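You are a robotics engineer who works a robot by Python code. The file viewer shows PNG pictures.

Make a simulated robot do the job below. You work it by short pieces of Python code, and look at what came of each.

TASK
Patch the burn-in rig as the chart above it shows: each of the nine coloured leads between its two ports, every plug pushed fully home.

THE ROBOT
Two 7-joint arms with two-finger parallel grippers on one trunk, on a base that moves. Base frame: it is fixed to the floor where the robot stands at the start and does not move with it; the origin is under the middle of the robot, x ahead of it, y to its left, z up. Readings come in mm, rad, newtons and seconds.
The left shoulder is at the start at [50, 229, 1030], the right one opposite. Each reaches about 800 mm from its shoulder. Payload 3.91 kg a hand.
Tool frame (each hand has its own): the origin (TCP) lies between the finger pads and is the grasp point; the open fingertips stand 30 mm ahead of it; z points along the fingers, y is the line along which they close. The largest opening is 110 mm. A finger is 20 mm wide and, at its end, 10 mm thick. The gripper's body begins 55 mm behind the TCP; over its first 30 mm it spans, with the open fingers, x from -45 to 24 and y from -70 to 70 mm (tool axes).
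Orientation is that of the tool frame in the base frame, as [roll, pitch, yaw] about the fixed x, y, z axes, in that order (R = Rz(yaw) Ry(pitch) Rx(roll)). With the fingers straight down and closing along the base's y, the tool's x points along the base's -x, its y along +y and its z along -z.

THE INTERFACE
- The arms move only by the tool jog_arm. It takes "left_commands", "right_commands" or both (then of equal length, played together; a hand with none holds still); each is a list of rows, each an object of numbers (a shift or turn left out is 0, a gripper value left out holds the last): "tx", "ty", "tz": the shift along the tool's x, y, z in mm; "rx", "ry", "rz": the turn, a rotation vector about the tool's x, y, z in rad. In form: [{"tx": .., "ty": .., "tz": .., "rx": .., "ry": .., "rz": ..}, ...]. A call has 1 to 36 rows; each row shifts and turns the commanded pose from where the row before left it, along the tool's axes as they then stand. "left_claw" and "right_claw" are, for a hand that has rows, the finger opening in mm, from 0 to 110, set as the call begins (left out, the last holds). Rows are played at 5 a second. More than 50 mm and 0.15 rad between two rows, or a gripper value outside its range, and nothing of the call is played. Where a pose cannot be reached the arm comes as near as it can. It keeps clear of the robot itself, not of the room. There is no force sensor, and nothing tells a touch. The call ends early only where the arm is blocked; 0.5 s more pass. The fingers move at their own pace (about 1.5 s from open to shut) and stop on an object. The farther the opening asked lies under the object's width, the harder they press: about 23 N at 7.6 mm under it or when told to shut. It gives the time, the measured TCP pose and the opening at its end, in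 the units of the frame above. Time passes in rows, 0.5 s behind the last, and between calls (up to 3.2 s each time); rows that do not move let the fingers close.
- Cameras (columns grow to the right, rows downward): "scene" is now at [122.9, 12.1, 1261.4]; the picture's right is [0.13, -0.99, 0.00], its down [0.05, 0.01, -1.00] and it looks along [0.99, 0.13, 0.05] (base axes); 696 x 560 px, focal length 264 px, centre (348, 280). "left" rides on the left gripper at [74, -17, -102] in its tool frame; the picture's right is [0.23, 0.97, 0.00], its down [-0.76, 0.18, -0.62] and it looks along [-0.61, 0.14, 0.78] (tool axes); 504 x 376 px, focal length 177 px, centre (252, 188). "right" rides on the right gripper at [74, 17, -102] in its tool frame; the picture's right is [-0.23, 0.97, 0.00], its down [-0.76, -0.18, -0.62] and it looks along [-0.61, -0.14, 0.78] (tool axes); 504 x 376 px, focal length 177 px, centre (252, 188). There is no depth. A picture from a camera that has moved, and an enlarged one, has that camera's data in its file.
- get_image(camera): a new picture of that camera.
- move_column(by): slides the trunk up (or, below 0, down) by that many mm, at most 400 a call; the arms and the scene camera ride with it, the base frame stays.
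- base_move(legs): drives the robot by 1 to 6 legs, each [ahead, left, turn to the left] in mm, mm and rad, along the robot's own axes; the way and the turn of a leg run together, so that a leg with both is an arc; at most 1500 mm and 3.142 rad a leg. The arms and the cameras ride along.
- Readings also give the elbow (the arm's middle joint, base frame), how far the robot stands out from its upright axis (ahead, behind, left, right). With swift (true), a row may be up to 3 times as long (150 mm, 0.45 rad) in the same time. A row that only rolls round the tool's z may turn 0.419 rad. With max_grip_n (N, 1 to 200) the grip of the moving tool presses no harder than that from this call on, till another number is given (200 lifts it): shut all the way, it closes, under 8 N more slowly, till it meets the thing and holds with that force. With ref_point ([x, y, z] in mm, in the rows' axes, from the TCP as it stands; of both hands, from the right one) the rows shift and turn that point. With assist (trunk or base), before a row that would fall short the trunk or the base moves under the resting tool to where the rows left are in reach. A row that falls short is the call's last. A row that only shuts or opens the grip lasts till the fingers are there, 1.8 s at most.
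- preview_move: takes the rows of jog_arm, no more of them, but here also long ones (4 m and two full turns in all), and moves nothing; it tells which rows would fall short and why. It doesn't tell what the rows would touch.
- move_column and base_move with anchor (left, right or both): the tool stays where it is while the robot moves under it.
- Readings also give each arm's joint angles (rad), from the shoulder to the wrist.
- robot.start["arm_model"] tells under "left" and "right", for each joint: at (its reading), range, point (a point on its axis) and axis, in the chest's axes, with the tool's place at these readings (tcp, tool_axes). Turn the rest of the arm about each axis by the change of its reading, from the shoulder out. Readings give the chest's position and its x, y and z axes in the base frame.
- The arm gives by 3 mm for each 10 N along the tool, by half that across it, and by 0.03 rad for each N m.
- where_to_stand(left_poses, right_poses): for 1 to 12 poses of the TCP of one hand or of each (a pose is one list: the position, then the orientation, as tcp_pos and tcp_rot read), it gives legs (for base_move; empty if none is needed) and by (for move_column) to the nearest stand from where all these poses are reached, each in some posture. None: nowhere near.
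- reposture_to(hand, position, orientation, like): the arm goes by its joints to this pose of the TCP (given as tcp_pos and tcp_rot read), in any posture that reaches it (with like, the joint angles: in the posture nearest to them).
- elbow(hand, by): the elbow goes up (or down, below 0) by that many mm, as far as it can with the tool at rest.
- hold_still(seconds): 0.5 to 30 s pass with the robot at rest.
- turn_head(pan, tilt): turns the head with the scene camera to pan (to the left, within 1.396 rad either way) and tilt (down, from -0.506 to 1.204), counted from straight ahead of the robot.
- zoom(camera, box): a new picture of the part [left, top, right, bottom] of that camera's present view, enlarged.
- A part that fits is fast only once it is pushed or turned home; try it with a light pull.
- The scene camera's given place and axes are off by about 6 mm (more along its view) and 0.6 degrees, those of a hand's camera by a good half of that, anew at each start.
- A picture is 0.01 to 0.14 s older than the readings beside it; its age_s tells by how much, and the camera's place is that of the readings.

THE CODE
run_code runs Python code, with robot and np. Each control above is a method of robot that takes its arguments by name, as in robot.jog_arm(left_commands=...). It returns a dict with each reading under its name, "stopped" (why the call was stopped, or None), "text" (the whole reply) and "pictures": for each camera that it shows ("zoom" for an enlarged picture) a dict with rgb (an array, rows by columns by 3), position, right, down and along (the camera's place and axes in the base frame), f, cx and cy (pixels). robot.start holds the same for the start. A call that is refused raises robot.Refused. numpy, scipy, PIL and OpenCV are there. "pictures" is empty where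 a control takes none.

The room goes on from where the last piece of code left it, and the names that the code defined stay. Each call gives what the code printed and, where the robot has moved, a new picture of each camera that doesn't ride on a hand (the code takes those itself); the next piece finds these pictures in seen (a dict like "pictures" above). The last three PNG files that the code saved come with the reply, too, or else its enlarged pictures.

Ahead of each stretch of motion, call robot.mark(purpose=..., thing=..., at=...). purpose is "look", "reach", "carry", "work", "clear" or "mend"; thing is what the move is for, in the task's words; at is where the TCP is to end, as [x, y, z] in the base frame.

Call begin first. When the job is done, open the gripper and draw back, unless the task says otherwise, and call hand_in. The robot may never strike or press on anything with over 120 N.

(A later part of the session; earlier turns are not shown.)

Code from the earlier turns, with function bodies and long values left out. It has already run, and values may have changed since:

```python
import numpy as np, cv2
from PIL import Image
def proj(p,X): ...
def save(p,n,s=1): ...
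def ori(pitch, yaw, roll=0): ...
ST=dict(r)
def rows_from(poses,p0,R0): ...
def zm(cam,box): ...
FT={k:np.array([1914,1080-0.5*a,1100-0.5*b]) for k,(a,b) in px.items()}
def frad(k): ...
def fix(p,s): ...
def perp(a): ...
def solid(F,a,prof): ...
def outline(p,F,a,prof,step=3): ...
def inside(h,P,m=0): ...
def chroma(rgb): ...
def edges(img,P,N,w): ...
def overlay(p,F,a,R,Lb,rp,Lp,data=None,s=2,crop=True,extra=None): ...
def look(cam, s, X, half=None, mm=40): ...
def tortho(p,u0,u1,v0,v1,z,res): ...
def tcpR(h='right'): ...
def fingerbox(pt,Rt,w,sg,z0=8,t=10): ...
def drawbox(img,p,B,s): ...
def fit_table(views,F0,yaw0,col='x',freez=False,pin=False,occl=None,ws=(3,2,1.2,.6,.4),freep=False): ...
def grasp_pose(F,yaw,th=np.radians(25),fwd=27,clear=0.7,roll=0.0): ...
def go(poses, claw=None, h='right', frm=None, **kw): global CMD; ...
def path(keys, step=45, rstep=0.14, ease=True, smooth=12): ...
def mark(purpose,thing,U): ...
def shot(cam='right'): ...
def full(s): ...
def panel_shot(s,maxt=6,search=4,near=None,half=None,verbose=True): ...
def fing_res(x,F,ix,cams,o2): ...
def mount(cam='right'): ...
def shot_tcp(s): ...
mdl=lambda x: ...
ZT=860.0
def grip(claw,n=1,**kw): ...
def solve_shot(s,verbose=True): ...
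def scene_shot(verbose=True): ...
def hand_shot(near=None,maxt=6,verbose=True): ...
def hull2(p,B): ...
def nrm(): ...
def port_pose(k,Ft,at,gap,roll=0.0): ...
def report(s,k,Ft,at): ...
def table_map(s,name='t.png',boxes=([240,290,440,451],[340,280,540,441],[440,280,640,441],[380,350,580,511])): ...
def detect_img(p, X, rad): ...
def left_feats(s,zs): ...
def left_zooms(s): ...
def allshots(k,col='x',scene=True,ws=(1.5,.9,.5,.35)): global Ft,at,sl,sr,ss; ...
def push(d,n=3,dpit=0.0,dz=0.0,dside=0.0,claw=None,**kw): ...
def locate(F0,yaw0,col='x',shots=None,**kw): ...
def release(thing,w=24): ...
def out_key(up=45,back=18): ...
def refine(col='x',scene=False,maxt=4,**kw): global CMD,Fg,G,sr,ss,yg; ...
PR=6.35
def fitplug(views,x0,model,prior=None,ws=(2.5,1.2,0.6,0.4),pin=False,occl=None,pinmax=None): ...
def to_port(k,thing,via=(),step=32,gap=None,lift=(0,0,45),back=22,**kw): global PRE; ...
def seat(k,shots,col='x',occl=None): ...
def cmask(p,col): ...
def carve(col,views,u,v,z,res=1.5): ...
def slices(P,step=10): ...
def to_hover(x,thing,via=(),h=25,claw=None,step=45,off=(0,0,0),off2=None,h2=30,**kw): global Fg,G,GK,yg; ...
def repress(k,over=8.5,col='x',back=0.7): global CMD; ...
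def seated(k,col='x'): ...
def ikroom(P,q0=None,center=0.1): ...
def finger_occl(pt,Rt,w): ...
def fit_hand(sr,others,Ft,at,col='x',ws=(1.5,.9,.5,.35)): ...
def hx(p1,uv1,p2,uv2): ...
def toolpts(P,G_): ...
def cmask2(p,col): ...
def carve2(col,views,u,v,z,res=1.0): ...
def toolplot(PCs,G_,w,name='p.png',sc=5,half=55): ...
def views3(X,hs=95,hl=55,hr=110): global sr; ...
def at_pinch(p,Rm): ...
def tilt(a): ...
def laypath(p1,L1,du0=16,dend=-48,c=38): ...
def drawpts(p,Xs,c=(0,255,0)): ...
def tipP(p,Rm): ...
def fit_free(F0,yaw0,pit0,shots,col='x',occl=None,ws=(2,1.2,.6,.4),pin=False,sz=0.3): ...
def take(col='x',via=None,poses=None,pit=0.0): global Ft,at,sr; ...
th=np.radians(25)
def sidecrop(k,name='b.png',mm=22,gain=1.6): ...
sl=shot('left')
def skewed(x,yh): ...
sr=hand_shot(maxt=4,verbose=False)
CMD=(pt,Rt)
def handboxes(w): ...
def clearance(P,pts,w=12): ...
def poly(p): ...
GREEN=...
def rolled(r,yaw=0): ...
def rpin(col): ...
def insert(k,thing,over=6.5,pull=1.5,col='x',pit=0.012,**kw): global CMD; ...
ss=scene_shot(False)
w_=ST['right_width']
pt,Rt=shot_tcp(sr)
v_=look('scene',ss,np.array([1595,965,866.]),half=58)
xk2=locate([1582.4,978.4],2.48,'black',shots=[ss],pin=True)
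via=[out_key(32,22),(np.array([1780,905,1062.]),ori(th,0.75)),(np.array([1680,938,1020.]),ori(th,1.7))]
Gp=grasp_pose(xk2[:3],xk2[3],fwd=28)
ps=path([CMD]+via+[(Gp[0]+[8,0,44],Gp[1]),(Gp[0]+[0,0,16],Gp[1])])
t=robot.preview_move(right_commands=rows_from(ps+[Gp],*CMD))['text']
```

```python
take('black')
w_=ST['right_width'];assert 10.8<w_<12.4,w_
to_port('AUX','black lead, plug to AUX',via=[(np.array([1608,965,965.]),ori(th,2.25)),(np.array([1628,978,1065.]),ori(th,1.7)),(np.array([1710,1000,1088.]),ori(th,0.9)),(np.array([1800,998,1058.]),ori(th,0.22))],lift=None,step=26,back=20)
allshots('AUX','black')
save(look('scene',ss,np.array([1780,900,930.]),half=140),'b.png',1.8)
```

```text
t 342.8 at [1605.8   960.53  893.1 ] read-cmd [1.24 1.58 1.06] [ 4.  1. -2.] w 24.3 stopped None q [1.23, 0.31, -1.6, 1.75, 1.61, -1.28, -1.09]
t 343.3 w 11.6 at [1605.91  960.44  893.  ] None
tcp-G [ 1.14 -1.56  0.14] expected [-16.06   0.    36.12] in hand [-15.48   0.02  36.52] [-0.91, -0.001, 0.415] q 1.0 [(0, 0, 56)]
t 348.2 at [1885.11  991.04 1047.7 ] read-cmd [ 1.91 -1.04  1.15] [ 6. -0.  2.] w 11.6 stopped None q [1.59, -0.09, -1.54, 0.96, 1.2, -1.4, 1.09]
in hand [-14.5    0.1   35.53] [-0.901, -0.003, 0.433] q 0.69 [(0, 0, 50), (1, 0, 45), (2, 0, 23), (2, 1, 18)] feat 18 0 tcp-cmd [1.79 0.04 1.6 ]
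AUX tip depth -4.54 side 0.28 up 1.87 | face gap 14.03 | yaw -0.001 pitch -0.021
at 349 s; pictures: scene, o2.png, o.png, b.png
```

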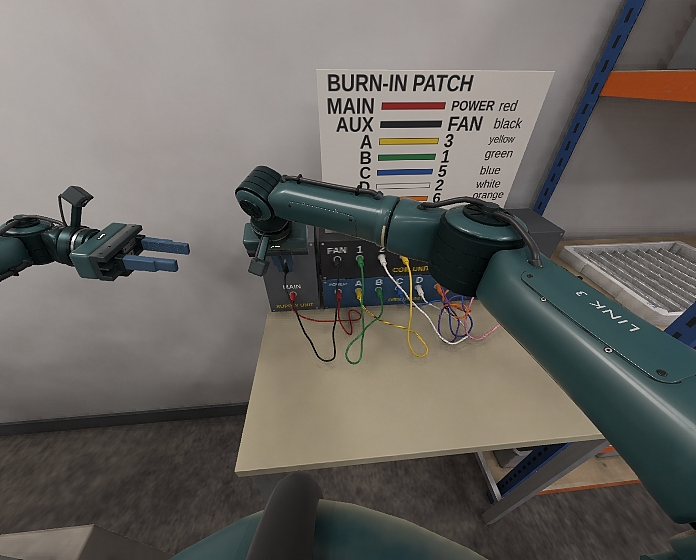

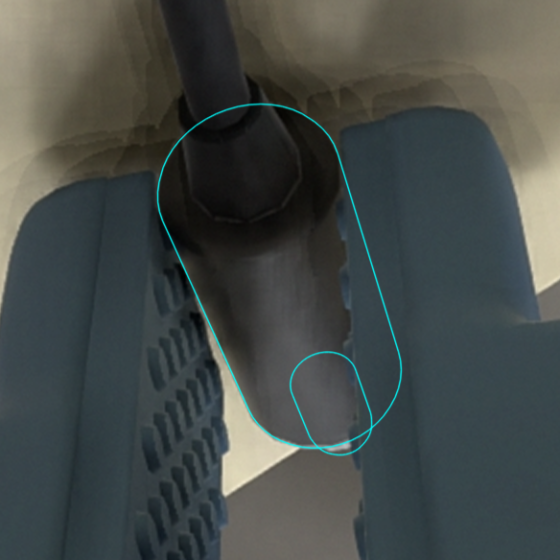

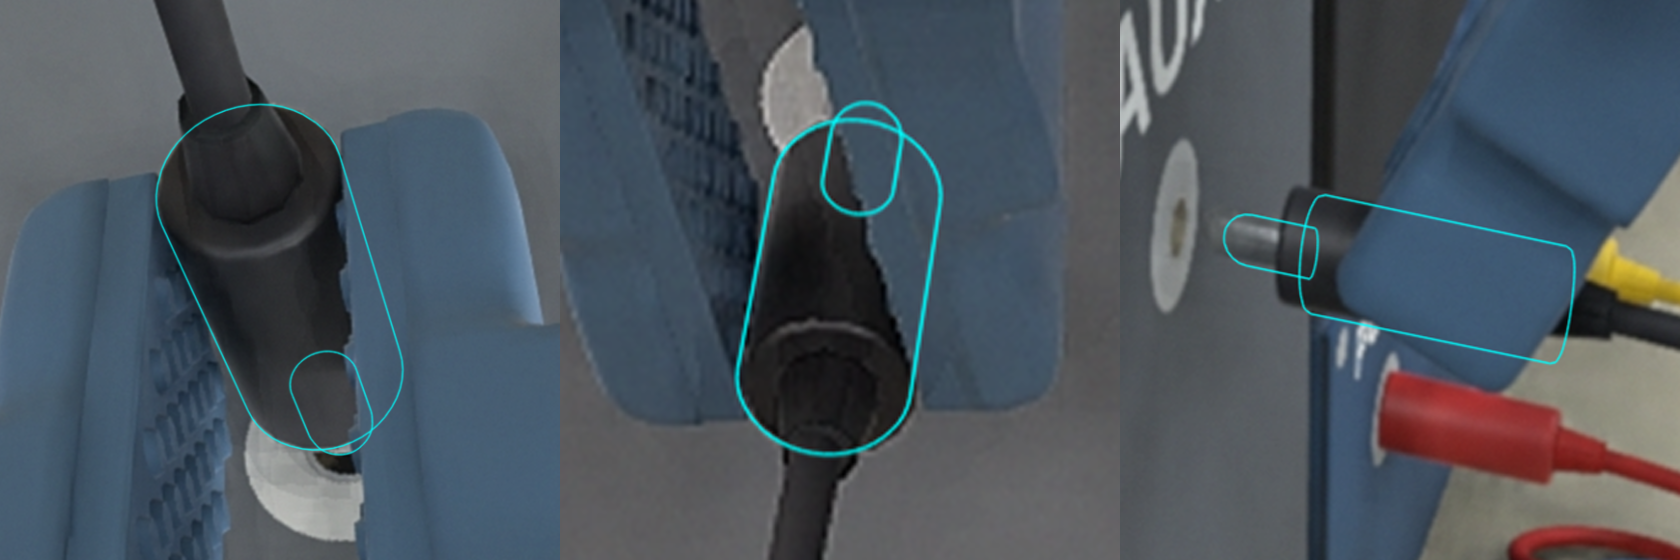

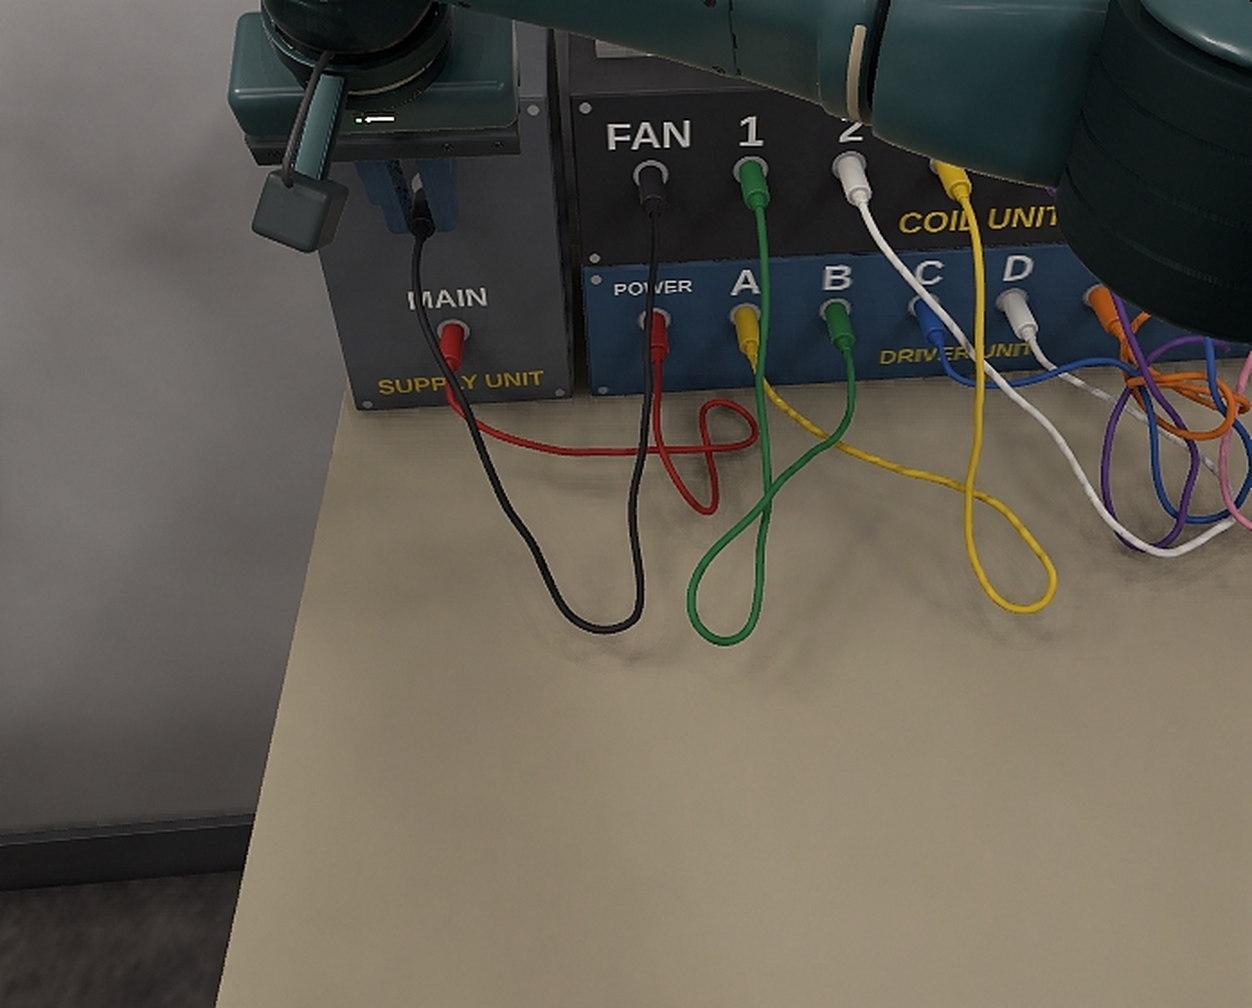

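```python
F2,a2,q,ims,n=fit_hand(sr,[ss],np.array([-15.48,0,36.52]),np.array([-0.91,0,0.415]),'black',ws=(1.0,.6,.4,.3));print(F2,a2,q,n);report(sr,'AUX',F2,a2)
report(sr,'AUX',np.array([-15.48,0,36.52]),np.array([-0.91,0,0.415]))
pt,Rt=shot_tcp(sr);v_=look('left',sl,FT['AUX'],half=42);c=proj(v_,FT['AUX']);d=detect_img(v_,FT['AUX'],frad('AUX')+.1);print(c,d)
Image.fromarray(np.hstack(ims)).save('o.png');sidecrop('AUX',gain=1.5)
```

```text
[-15.27   0.09  36.54] [-0.91 -0.    0.42] 0.82 [(0, 0, 54), (1, 0, 45)]
AUX tip depth -3.41 side 0.30 up 1.41 | face gap 12.91 | yaw 0.002 pitch -0.006
AUX tip depth -3.23 side 0.21 up 1.57 | face gap 12.73 | yaw 0.002 pitch -0.001
[251.76 187.4 ] (array([248.14, 183.51]), np.float32(0.8709952))
at 349 s; pictures: o.png, b.png
```

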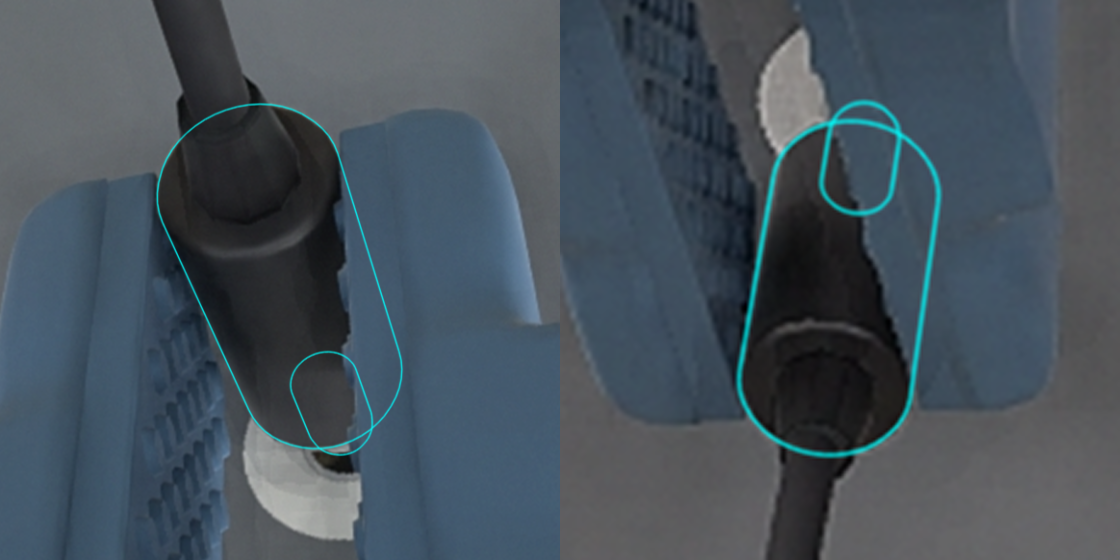

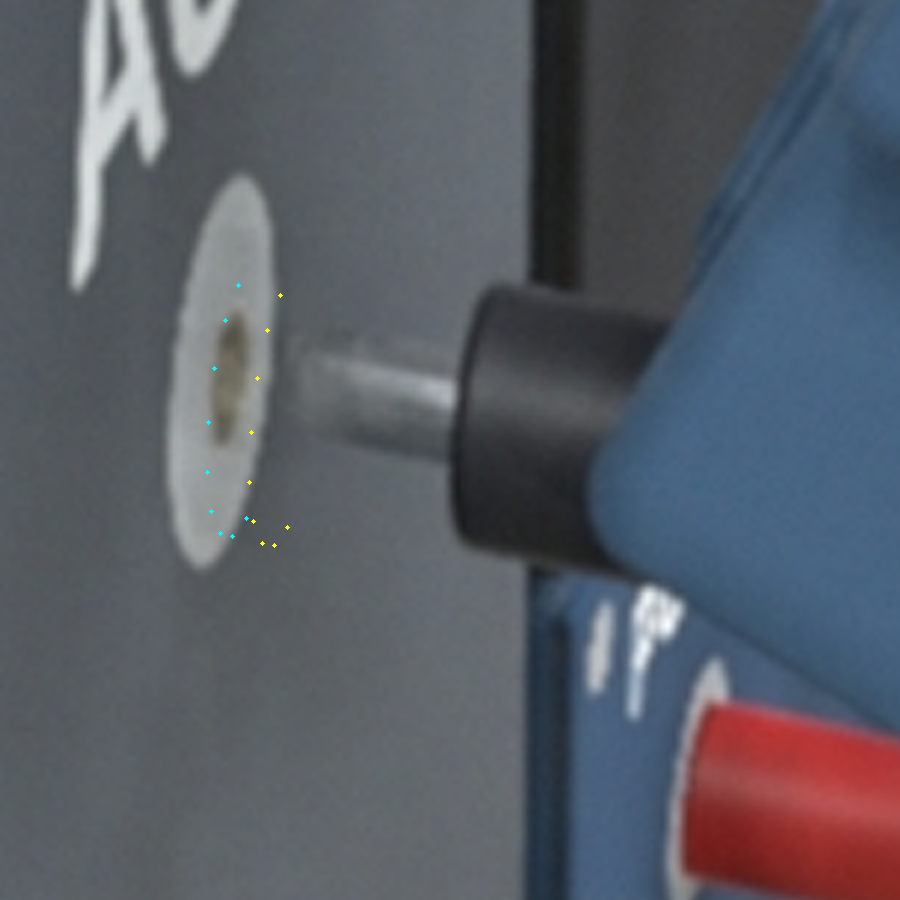

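```python
Ft,at=F2,a2
insert('AUX','black lead, plug in AUX',over=7.5,col='black')
pt,Rt=shot_tcp(sr);_=seat('AUX',[sr,ss,sl],'black',occl=finger_occl(pt,Rt,sr['w']));sidecrop('AUX',gain=1.6)
```

```text
t 351.2 at [1897.1   991.52 1047.5 ] read-cmd [ 0.85 -0.43  0.99] [ 1. -2. -0.] w 11.6 stopped None q [1.59, -0.12, -1.53, 0.89, 1.18, -1.38, 1.05]
in hand [-15.7    0.06  37.11] [-0.908, 0.0, 0.419] q 0.88 [(0, 0, 56), (1, 0, 43), (2, 0, 37)] feat 16 2 tcp-cmd [0.81 0.11 0.31]
AUX tip depth 9.57 side 0.12 up 0.17 | face gap -0.08 | yaw 0.001 pitch 0.005
AUX [('right', -0.13, 0.006, 1.0, 56), ('scene', 0.02, 0.001, 0.6, 44), ('left', -0.1, -0.003, 0.9, 38)]
at 351 s; pictures: scene, o.png, b.png
```

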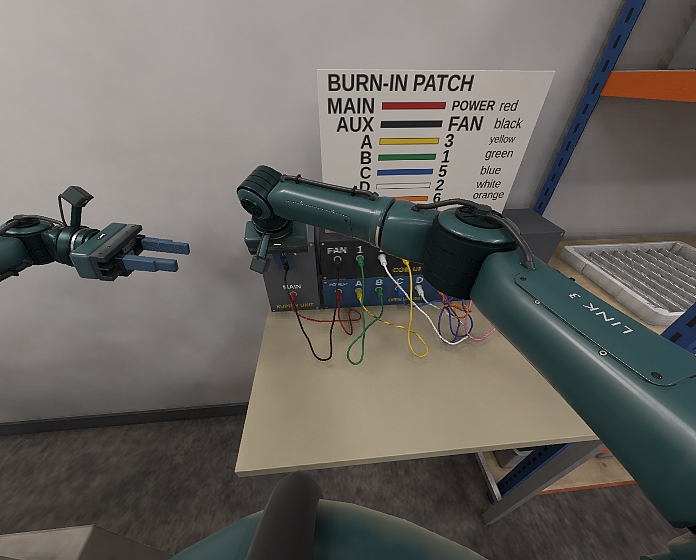

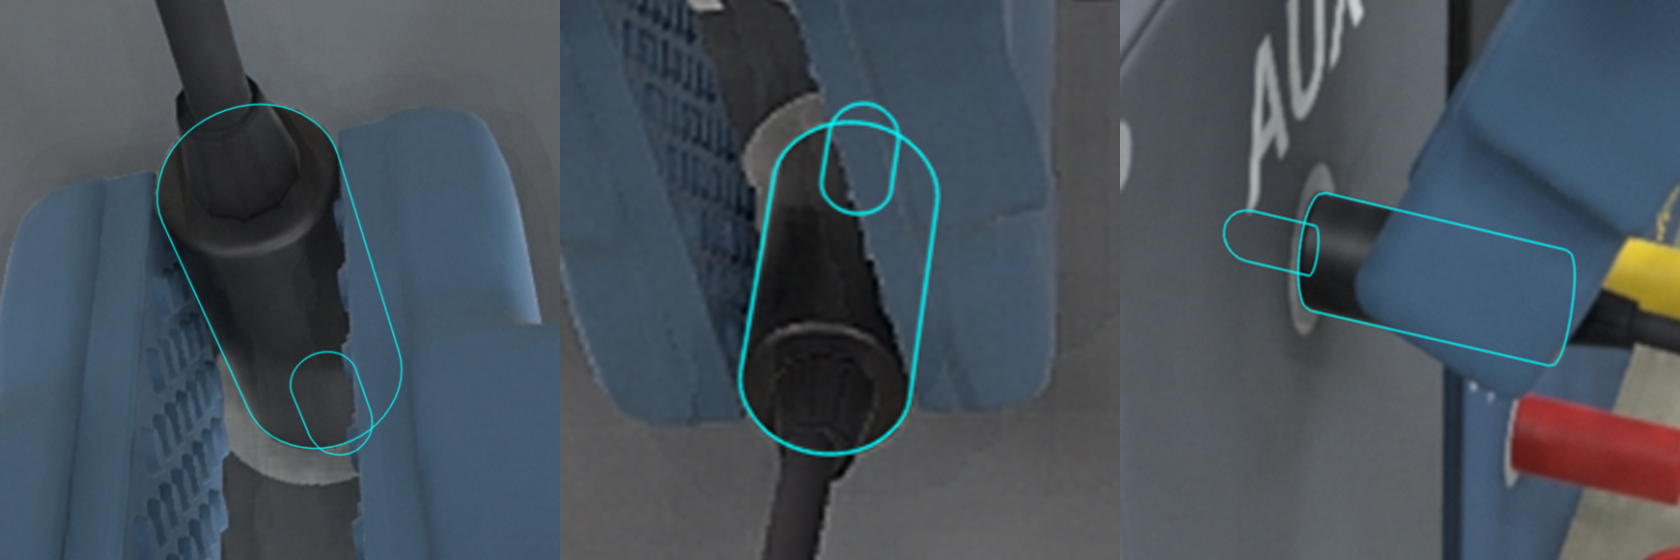

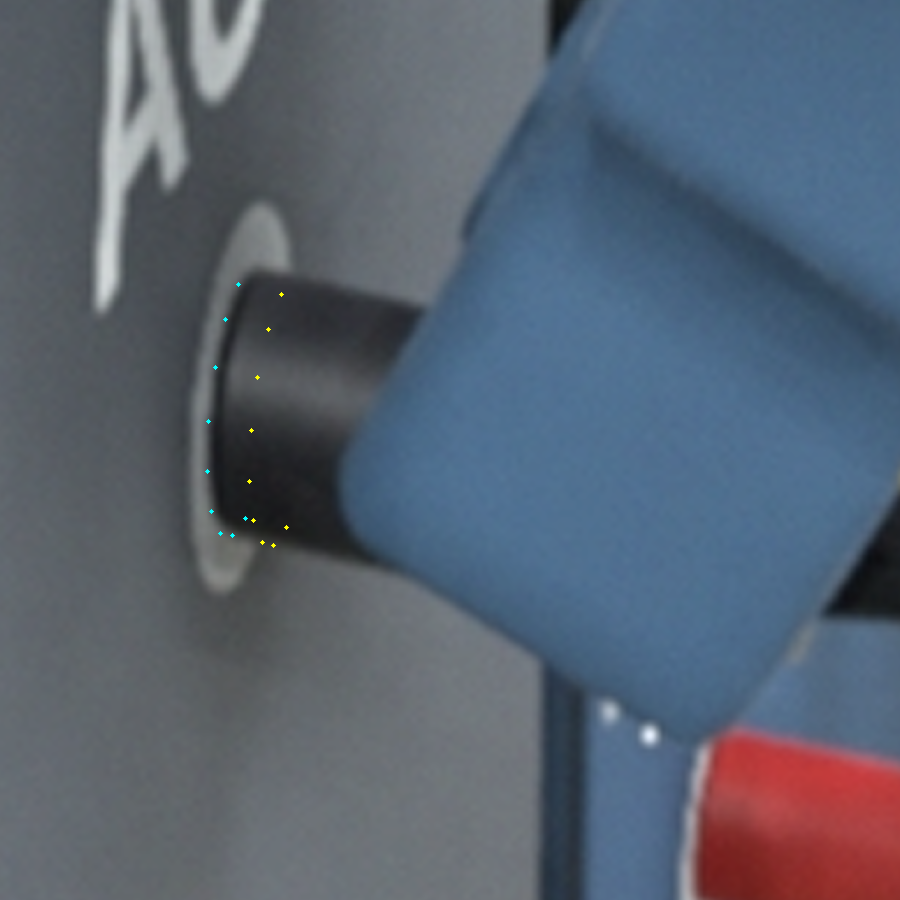

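```python
END=(np.array([1665,540,1075.]),ori(np.radians(32),0.1))
mark('clear','burn-in rig',END[0]);grip(30)
keys=[CMD,out_key(34,24),(np.array([1790,930,1092.]),ori(th,0)),(np.array([1710,740,1090.]),ori(np.radians(28),0.05)),END]
ps=path(keys,step=44,smooth=20);print(len(ps),ikroom(END));go(ps,claw=60)
ss=scene_shot(False);sr=hand_shot(verbose=False);sl=shot('left');left_feats(sl,left_zooms(sl));solve_shot(sl,False);print(len(ss['obs']),len(sr['obs']),len(sl['obs']))
COL=dict(AUX='black',FAN='black',MAIN='red',POWER='red',D='white',n2='white')
KS=['AUX','FAN','n1','n2','n3','n4','n5','n6','SENSE','MAIN','POWER','A','B','C','D','E','F','COUNT']
tiles=[];tl=[]
for k in KS:
    PLp=9.5 if COL.get(k) in('red','black') else 13.6
    I=seat(k,[ss,sl],COL.get(k,'x'));a=cv2.resize(I[0],(280,280),interpolation=cv2.INTER_AREA);b=cv2.resize(I[1],(280,280),interpolation=cv2.INTER_AREA)
    for t_ in(a,b): cv2.putText(t_,k,(4,18),0,.6,(255,255,0),2)
    tiles.append(a);tl.append(b)
Image.fromarray(np.vstack([np.hstack(tiles[i:i+6]) for i in(0,6,12)])).save('o.png')
Image.fromarray(np.vstack([np.hstack(tl[i:i+6]) for i in(0,6,12)])).save('o2.png')
save(fix(zm('scene',[240,50,590,390]),ss),'a.png',2.2)
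```

```text
t 352.0 w 30.2 at [1894.82  991.17 1047.2 ] None
14 (array([ 1.55,  1.73, -1.41,  2.32,  1.39, -1.18,  0.53]), 0.0, 0.2, array([1306.,  380., 1206.]), array([1565.,  530., 1236.]))
t 355.3 at [1663.61  538.9  1076.  ] read-cmd [-1.39 -1.1   1.  ] [-1.  2. -7.] w 60.4 stopped None q [1.53, 1.74, -1.38, 2.32, 1.4, -1.19, 0.53]
28 15 2
AUX [('scene', -0.63, 0.002, 0.83, 87), ('left', -0.05, 0.001, 0.97, 125)]
FAN [('scene', -0.7, 0.001, 0.92, 85), ('left', -0.01, -0.0, 0.72, 119)]
n1 [('scene', -0.57, 0.008, 0.94, 88), ('left', 0.06, -0.002, 0.87, 117)]
n2 [('scene', -0.31, 0.01, 0.96, 89), ('left', -1.0, 0.007, 0.71, 108)]
n3 [('scene', -0.24, 0.013, 0.79, 91), ('left', 0.23, -0.026, 0.71, 100)]
n4 [('scene', -0.01, 0.012, 0.93, 93), ('left', 0.45, -0.0, 0.75, 94)]
n5 [('scene', -0.29, 0.015, 0.95, 95), ('left', 0.37, -0.035, 0.67, 88)]
n6 [('scene', -0.25, 0.007, 0.93, 97), ('left', 0.67, -0.006, 0.67, 83)]
SENSE [('scene', -0.58, 0.0, 0.88, 100), ('left', -0.84, -0.013, 0.65, 78)]
MAIN [('scene', -0.42, 0.006, 0.84, 86), ('left', 0.1, -0.002, 0.86, 79)]
POWER [('scene', -0.35, 0.001, 0.61, 81), ('left', 0.08, -0.001, 0.77, 102)]
A [('scene', -0.3, -0.004, 0.79, 85), ('left', -0.03, -0.007, 0.54, 84)]
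B [('scene', -0.32, 0.007, 0.95, 87), ('left', 0.33, -0.001, 0.49, 92)]
C [('scene', -0.5, -0.005, 0.63, 78), ('left', 0.41, 0.001, 0.62, 86)]
D [('scene', -0.02, -0.002, 0.88, 88), ('left', -1.07, -0.023, 0.65, 78)]
E [('scene', -0.19, 0.002, 0.73, 82), ('left', 0.63, -0.003, 0.26, 76)]
F [('scene', -0.59, 0.007, 0.64, 84), ('left', 0.35, -0.008, 0.49, 64)]
COUNT [('scene', -0.63, 0.012, 0.91, 98), ('left', -0.44, -0.026, 0.36, 63)]
at 355 s; pictures: scene, o.png, o2.png, a.png
```

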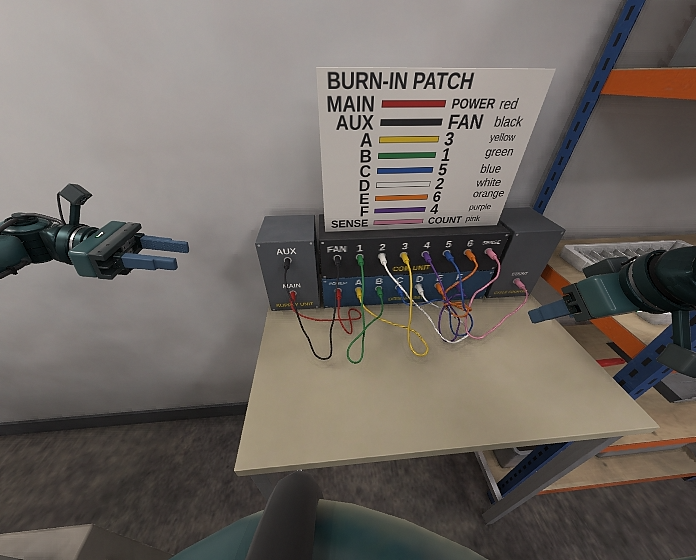

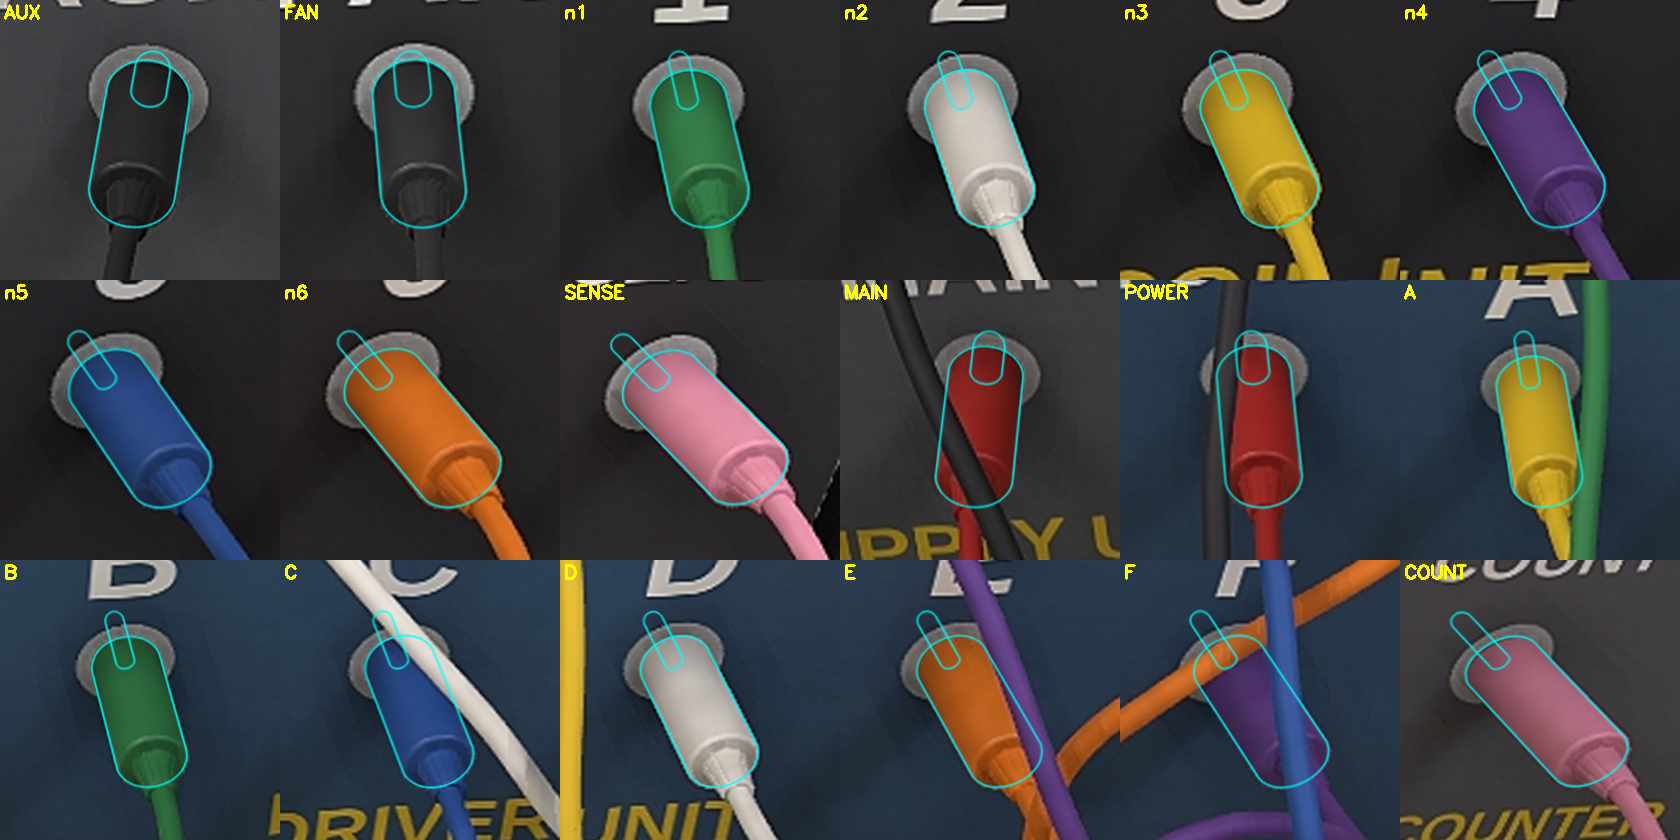

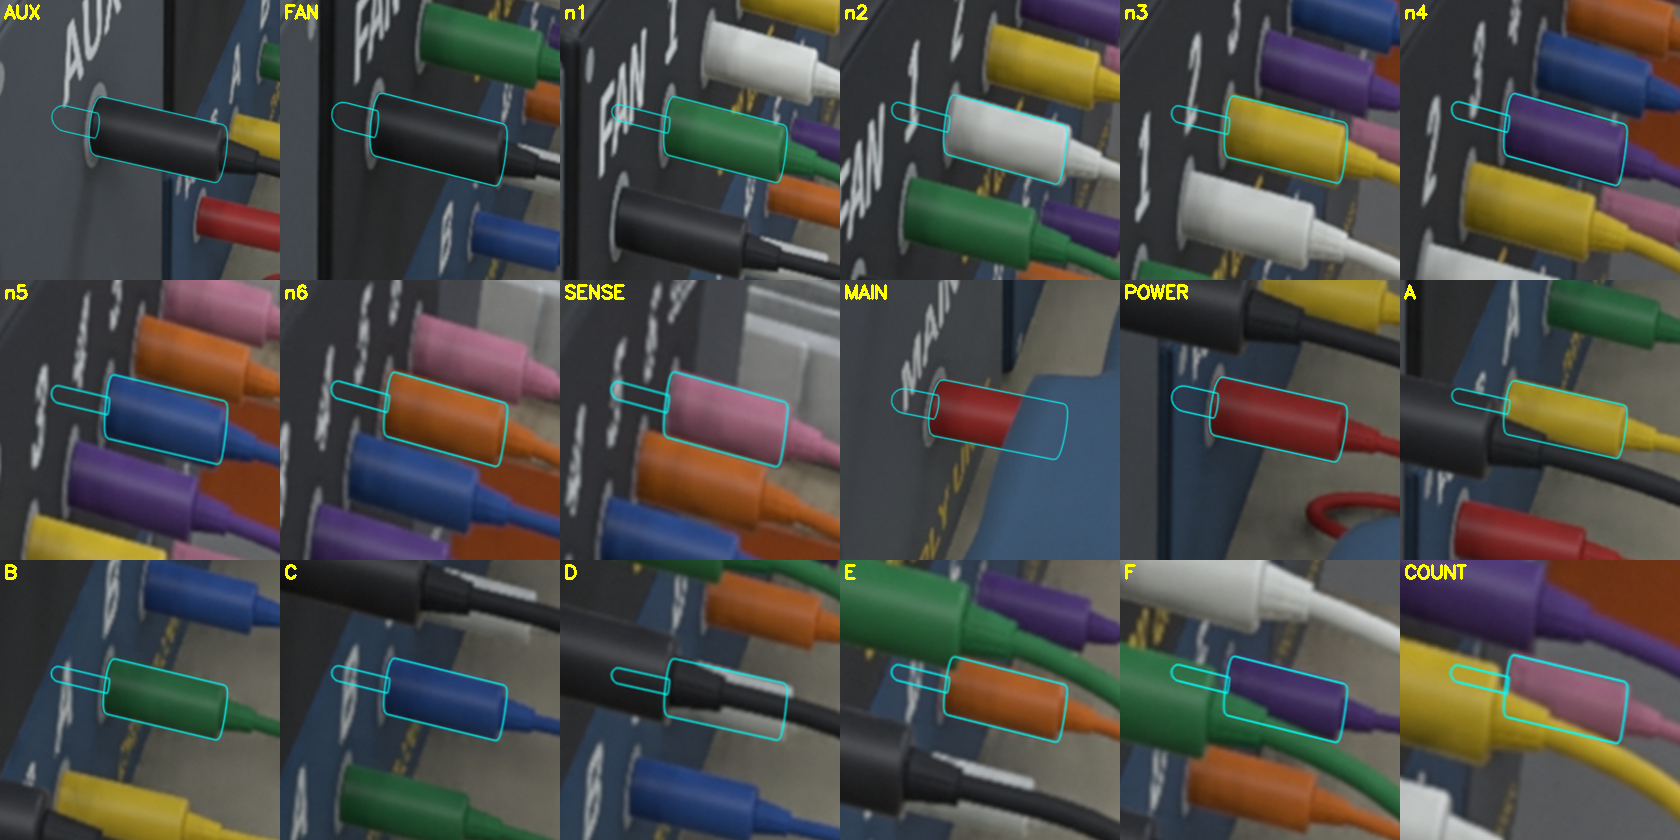

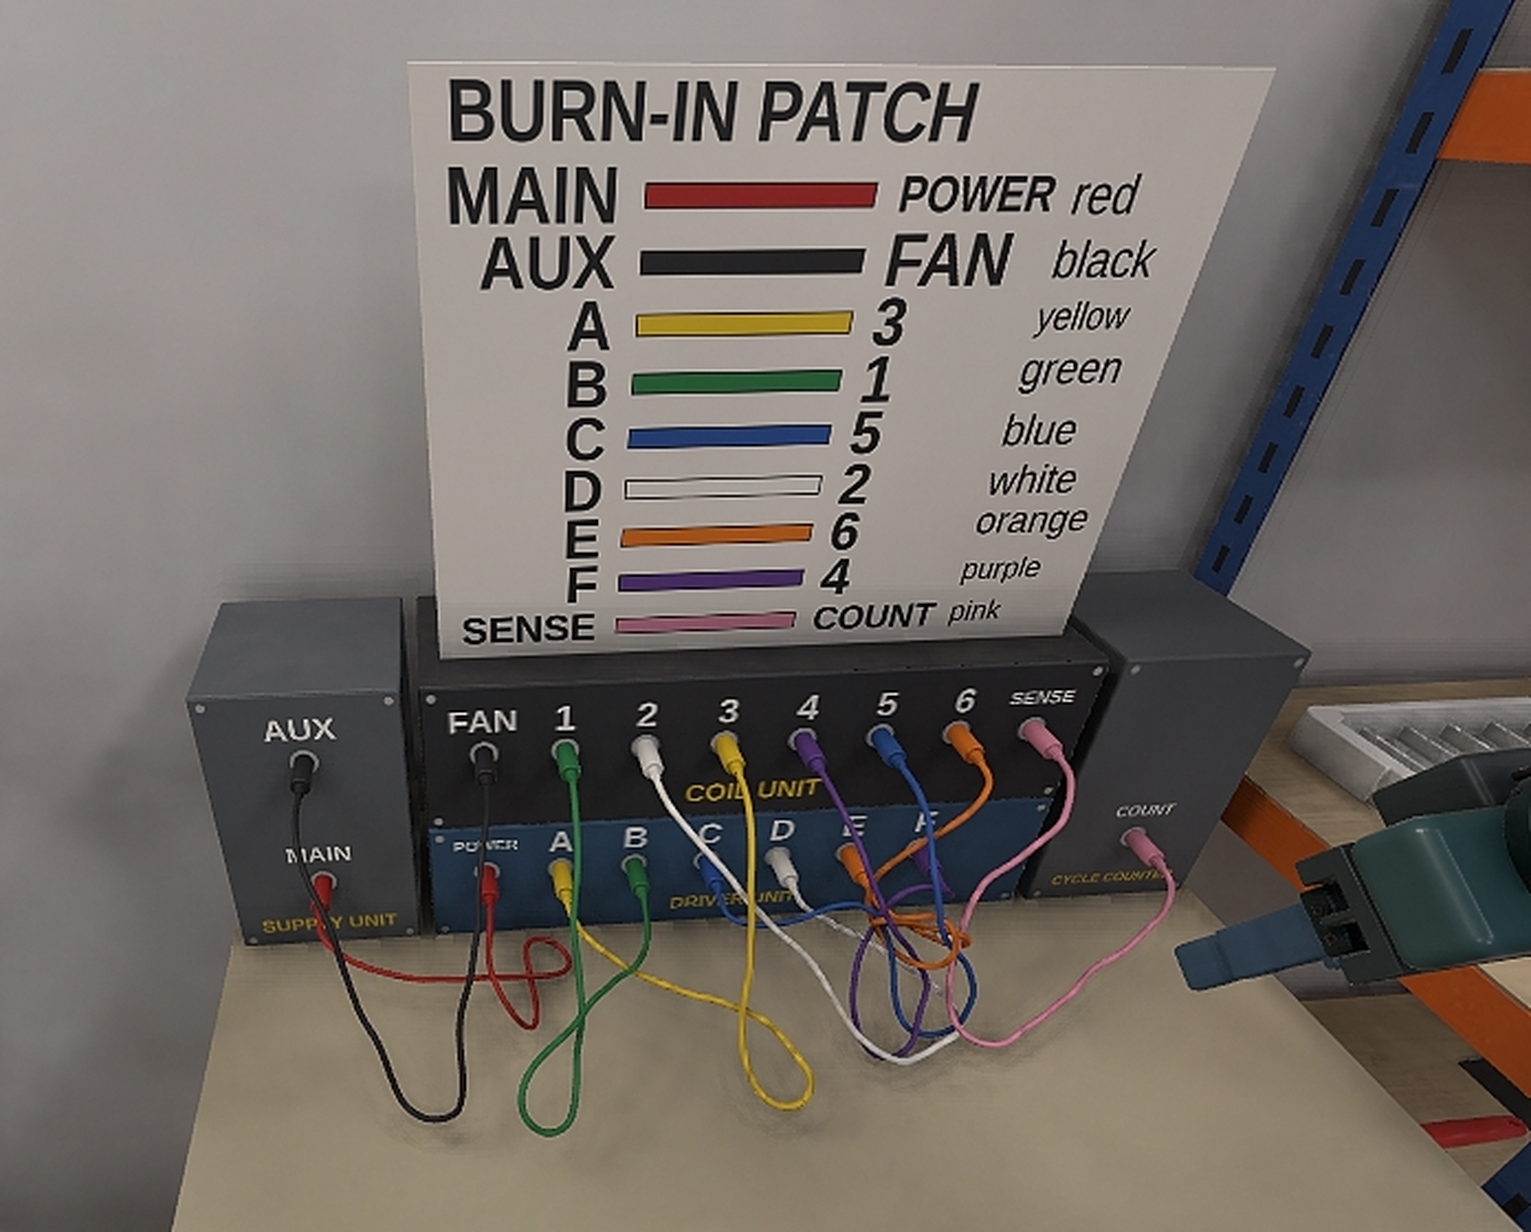

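```python
tiles=[]
for k in ['C','D','E','F','n4','n5','n6','COUNT']:
    try:
        I=seat(k,[sr],COL.get(k,'x'));a=cv2.resize(I[0],(380,380),interpolation=cv2.INTER_AREA);cv2.putText(a,k,(4,18),0,.6,(255,255,0),2);tiles.append(a)
    except Exception as e: print(k,e);tiles.append(np.zeros((380,380,3),np.uint8))
Image.fromarray(np.vstack([np.hstack(tiles[:4]),np.hstack(tiles[4:])])).save('o.png');print(ST['left_width'],ST['right_width'],tcpR('left')[0],tcpR()[0])
```

```text
C [('right', -0.39, -0.007, 0.86, 98)]
D [('right', -0.4, 0.021, 0.64, 69)]
E [('right', -0.02, 0.005, 0.79, 80)]
F [('right', -0.3, 0.007, 0.7, 76)]
n4 [('right', 0.0, 0.0, 1.0, 0)]
n5 [('right', 0.06, 0.013, 0.93, 85)]
n6 [('right', 0.13, 0.011, 0.83, 86)]
COUNT [('right', -0.92, 0.016, 0.87, 92)]
44.6 60.4 [1829.15 1187.22 1110.3 ] [1663.61  538.9  1076.  ]
at 355 s; pictures: o.png
```

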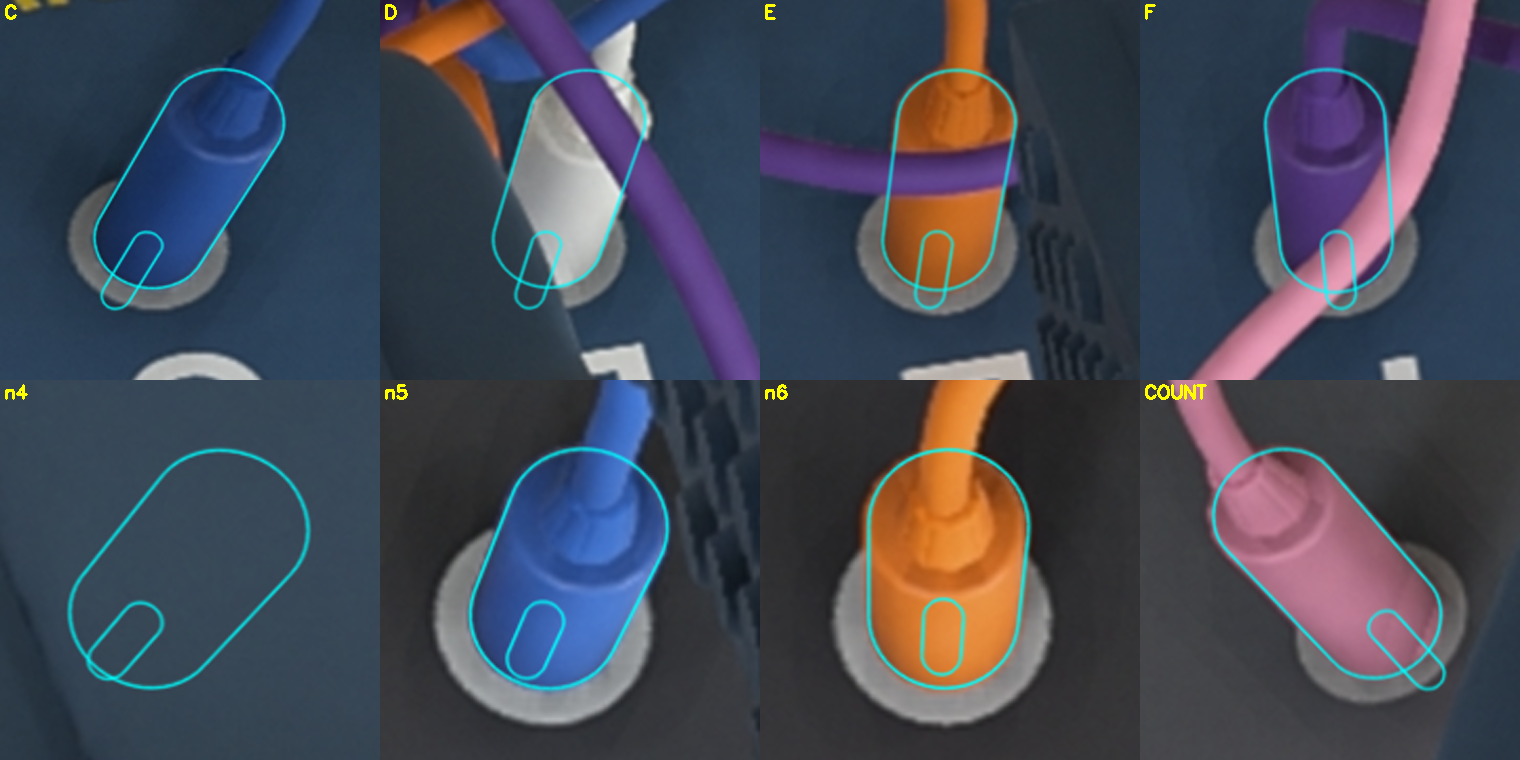

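Request:
hand_in()

```text
Handed in.
```

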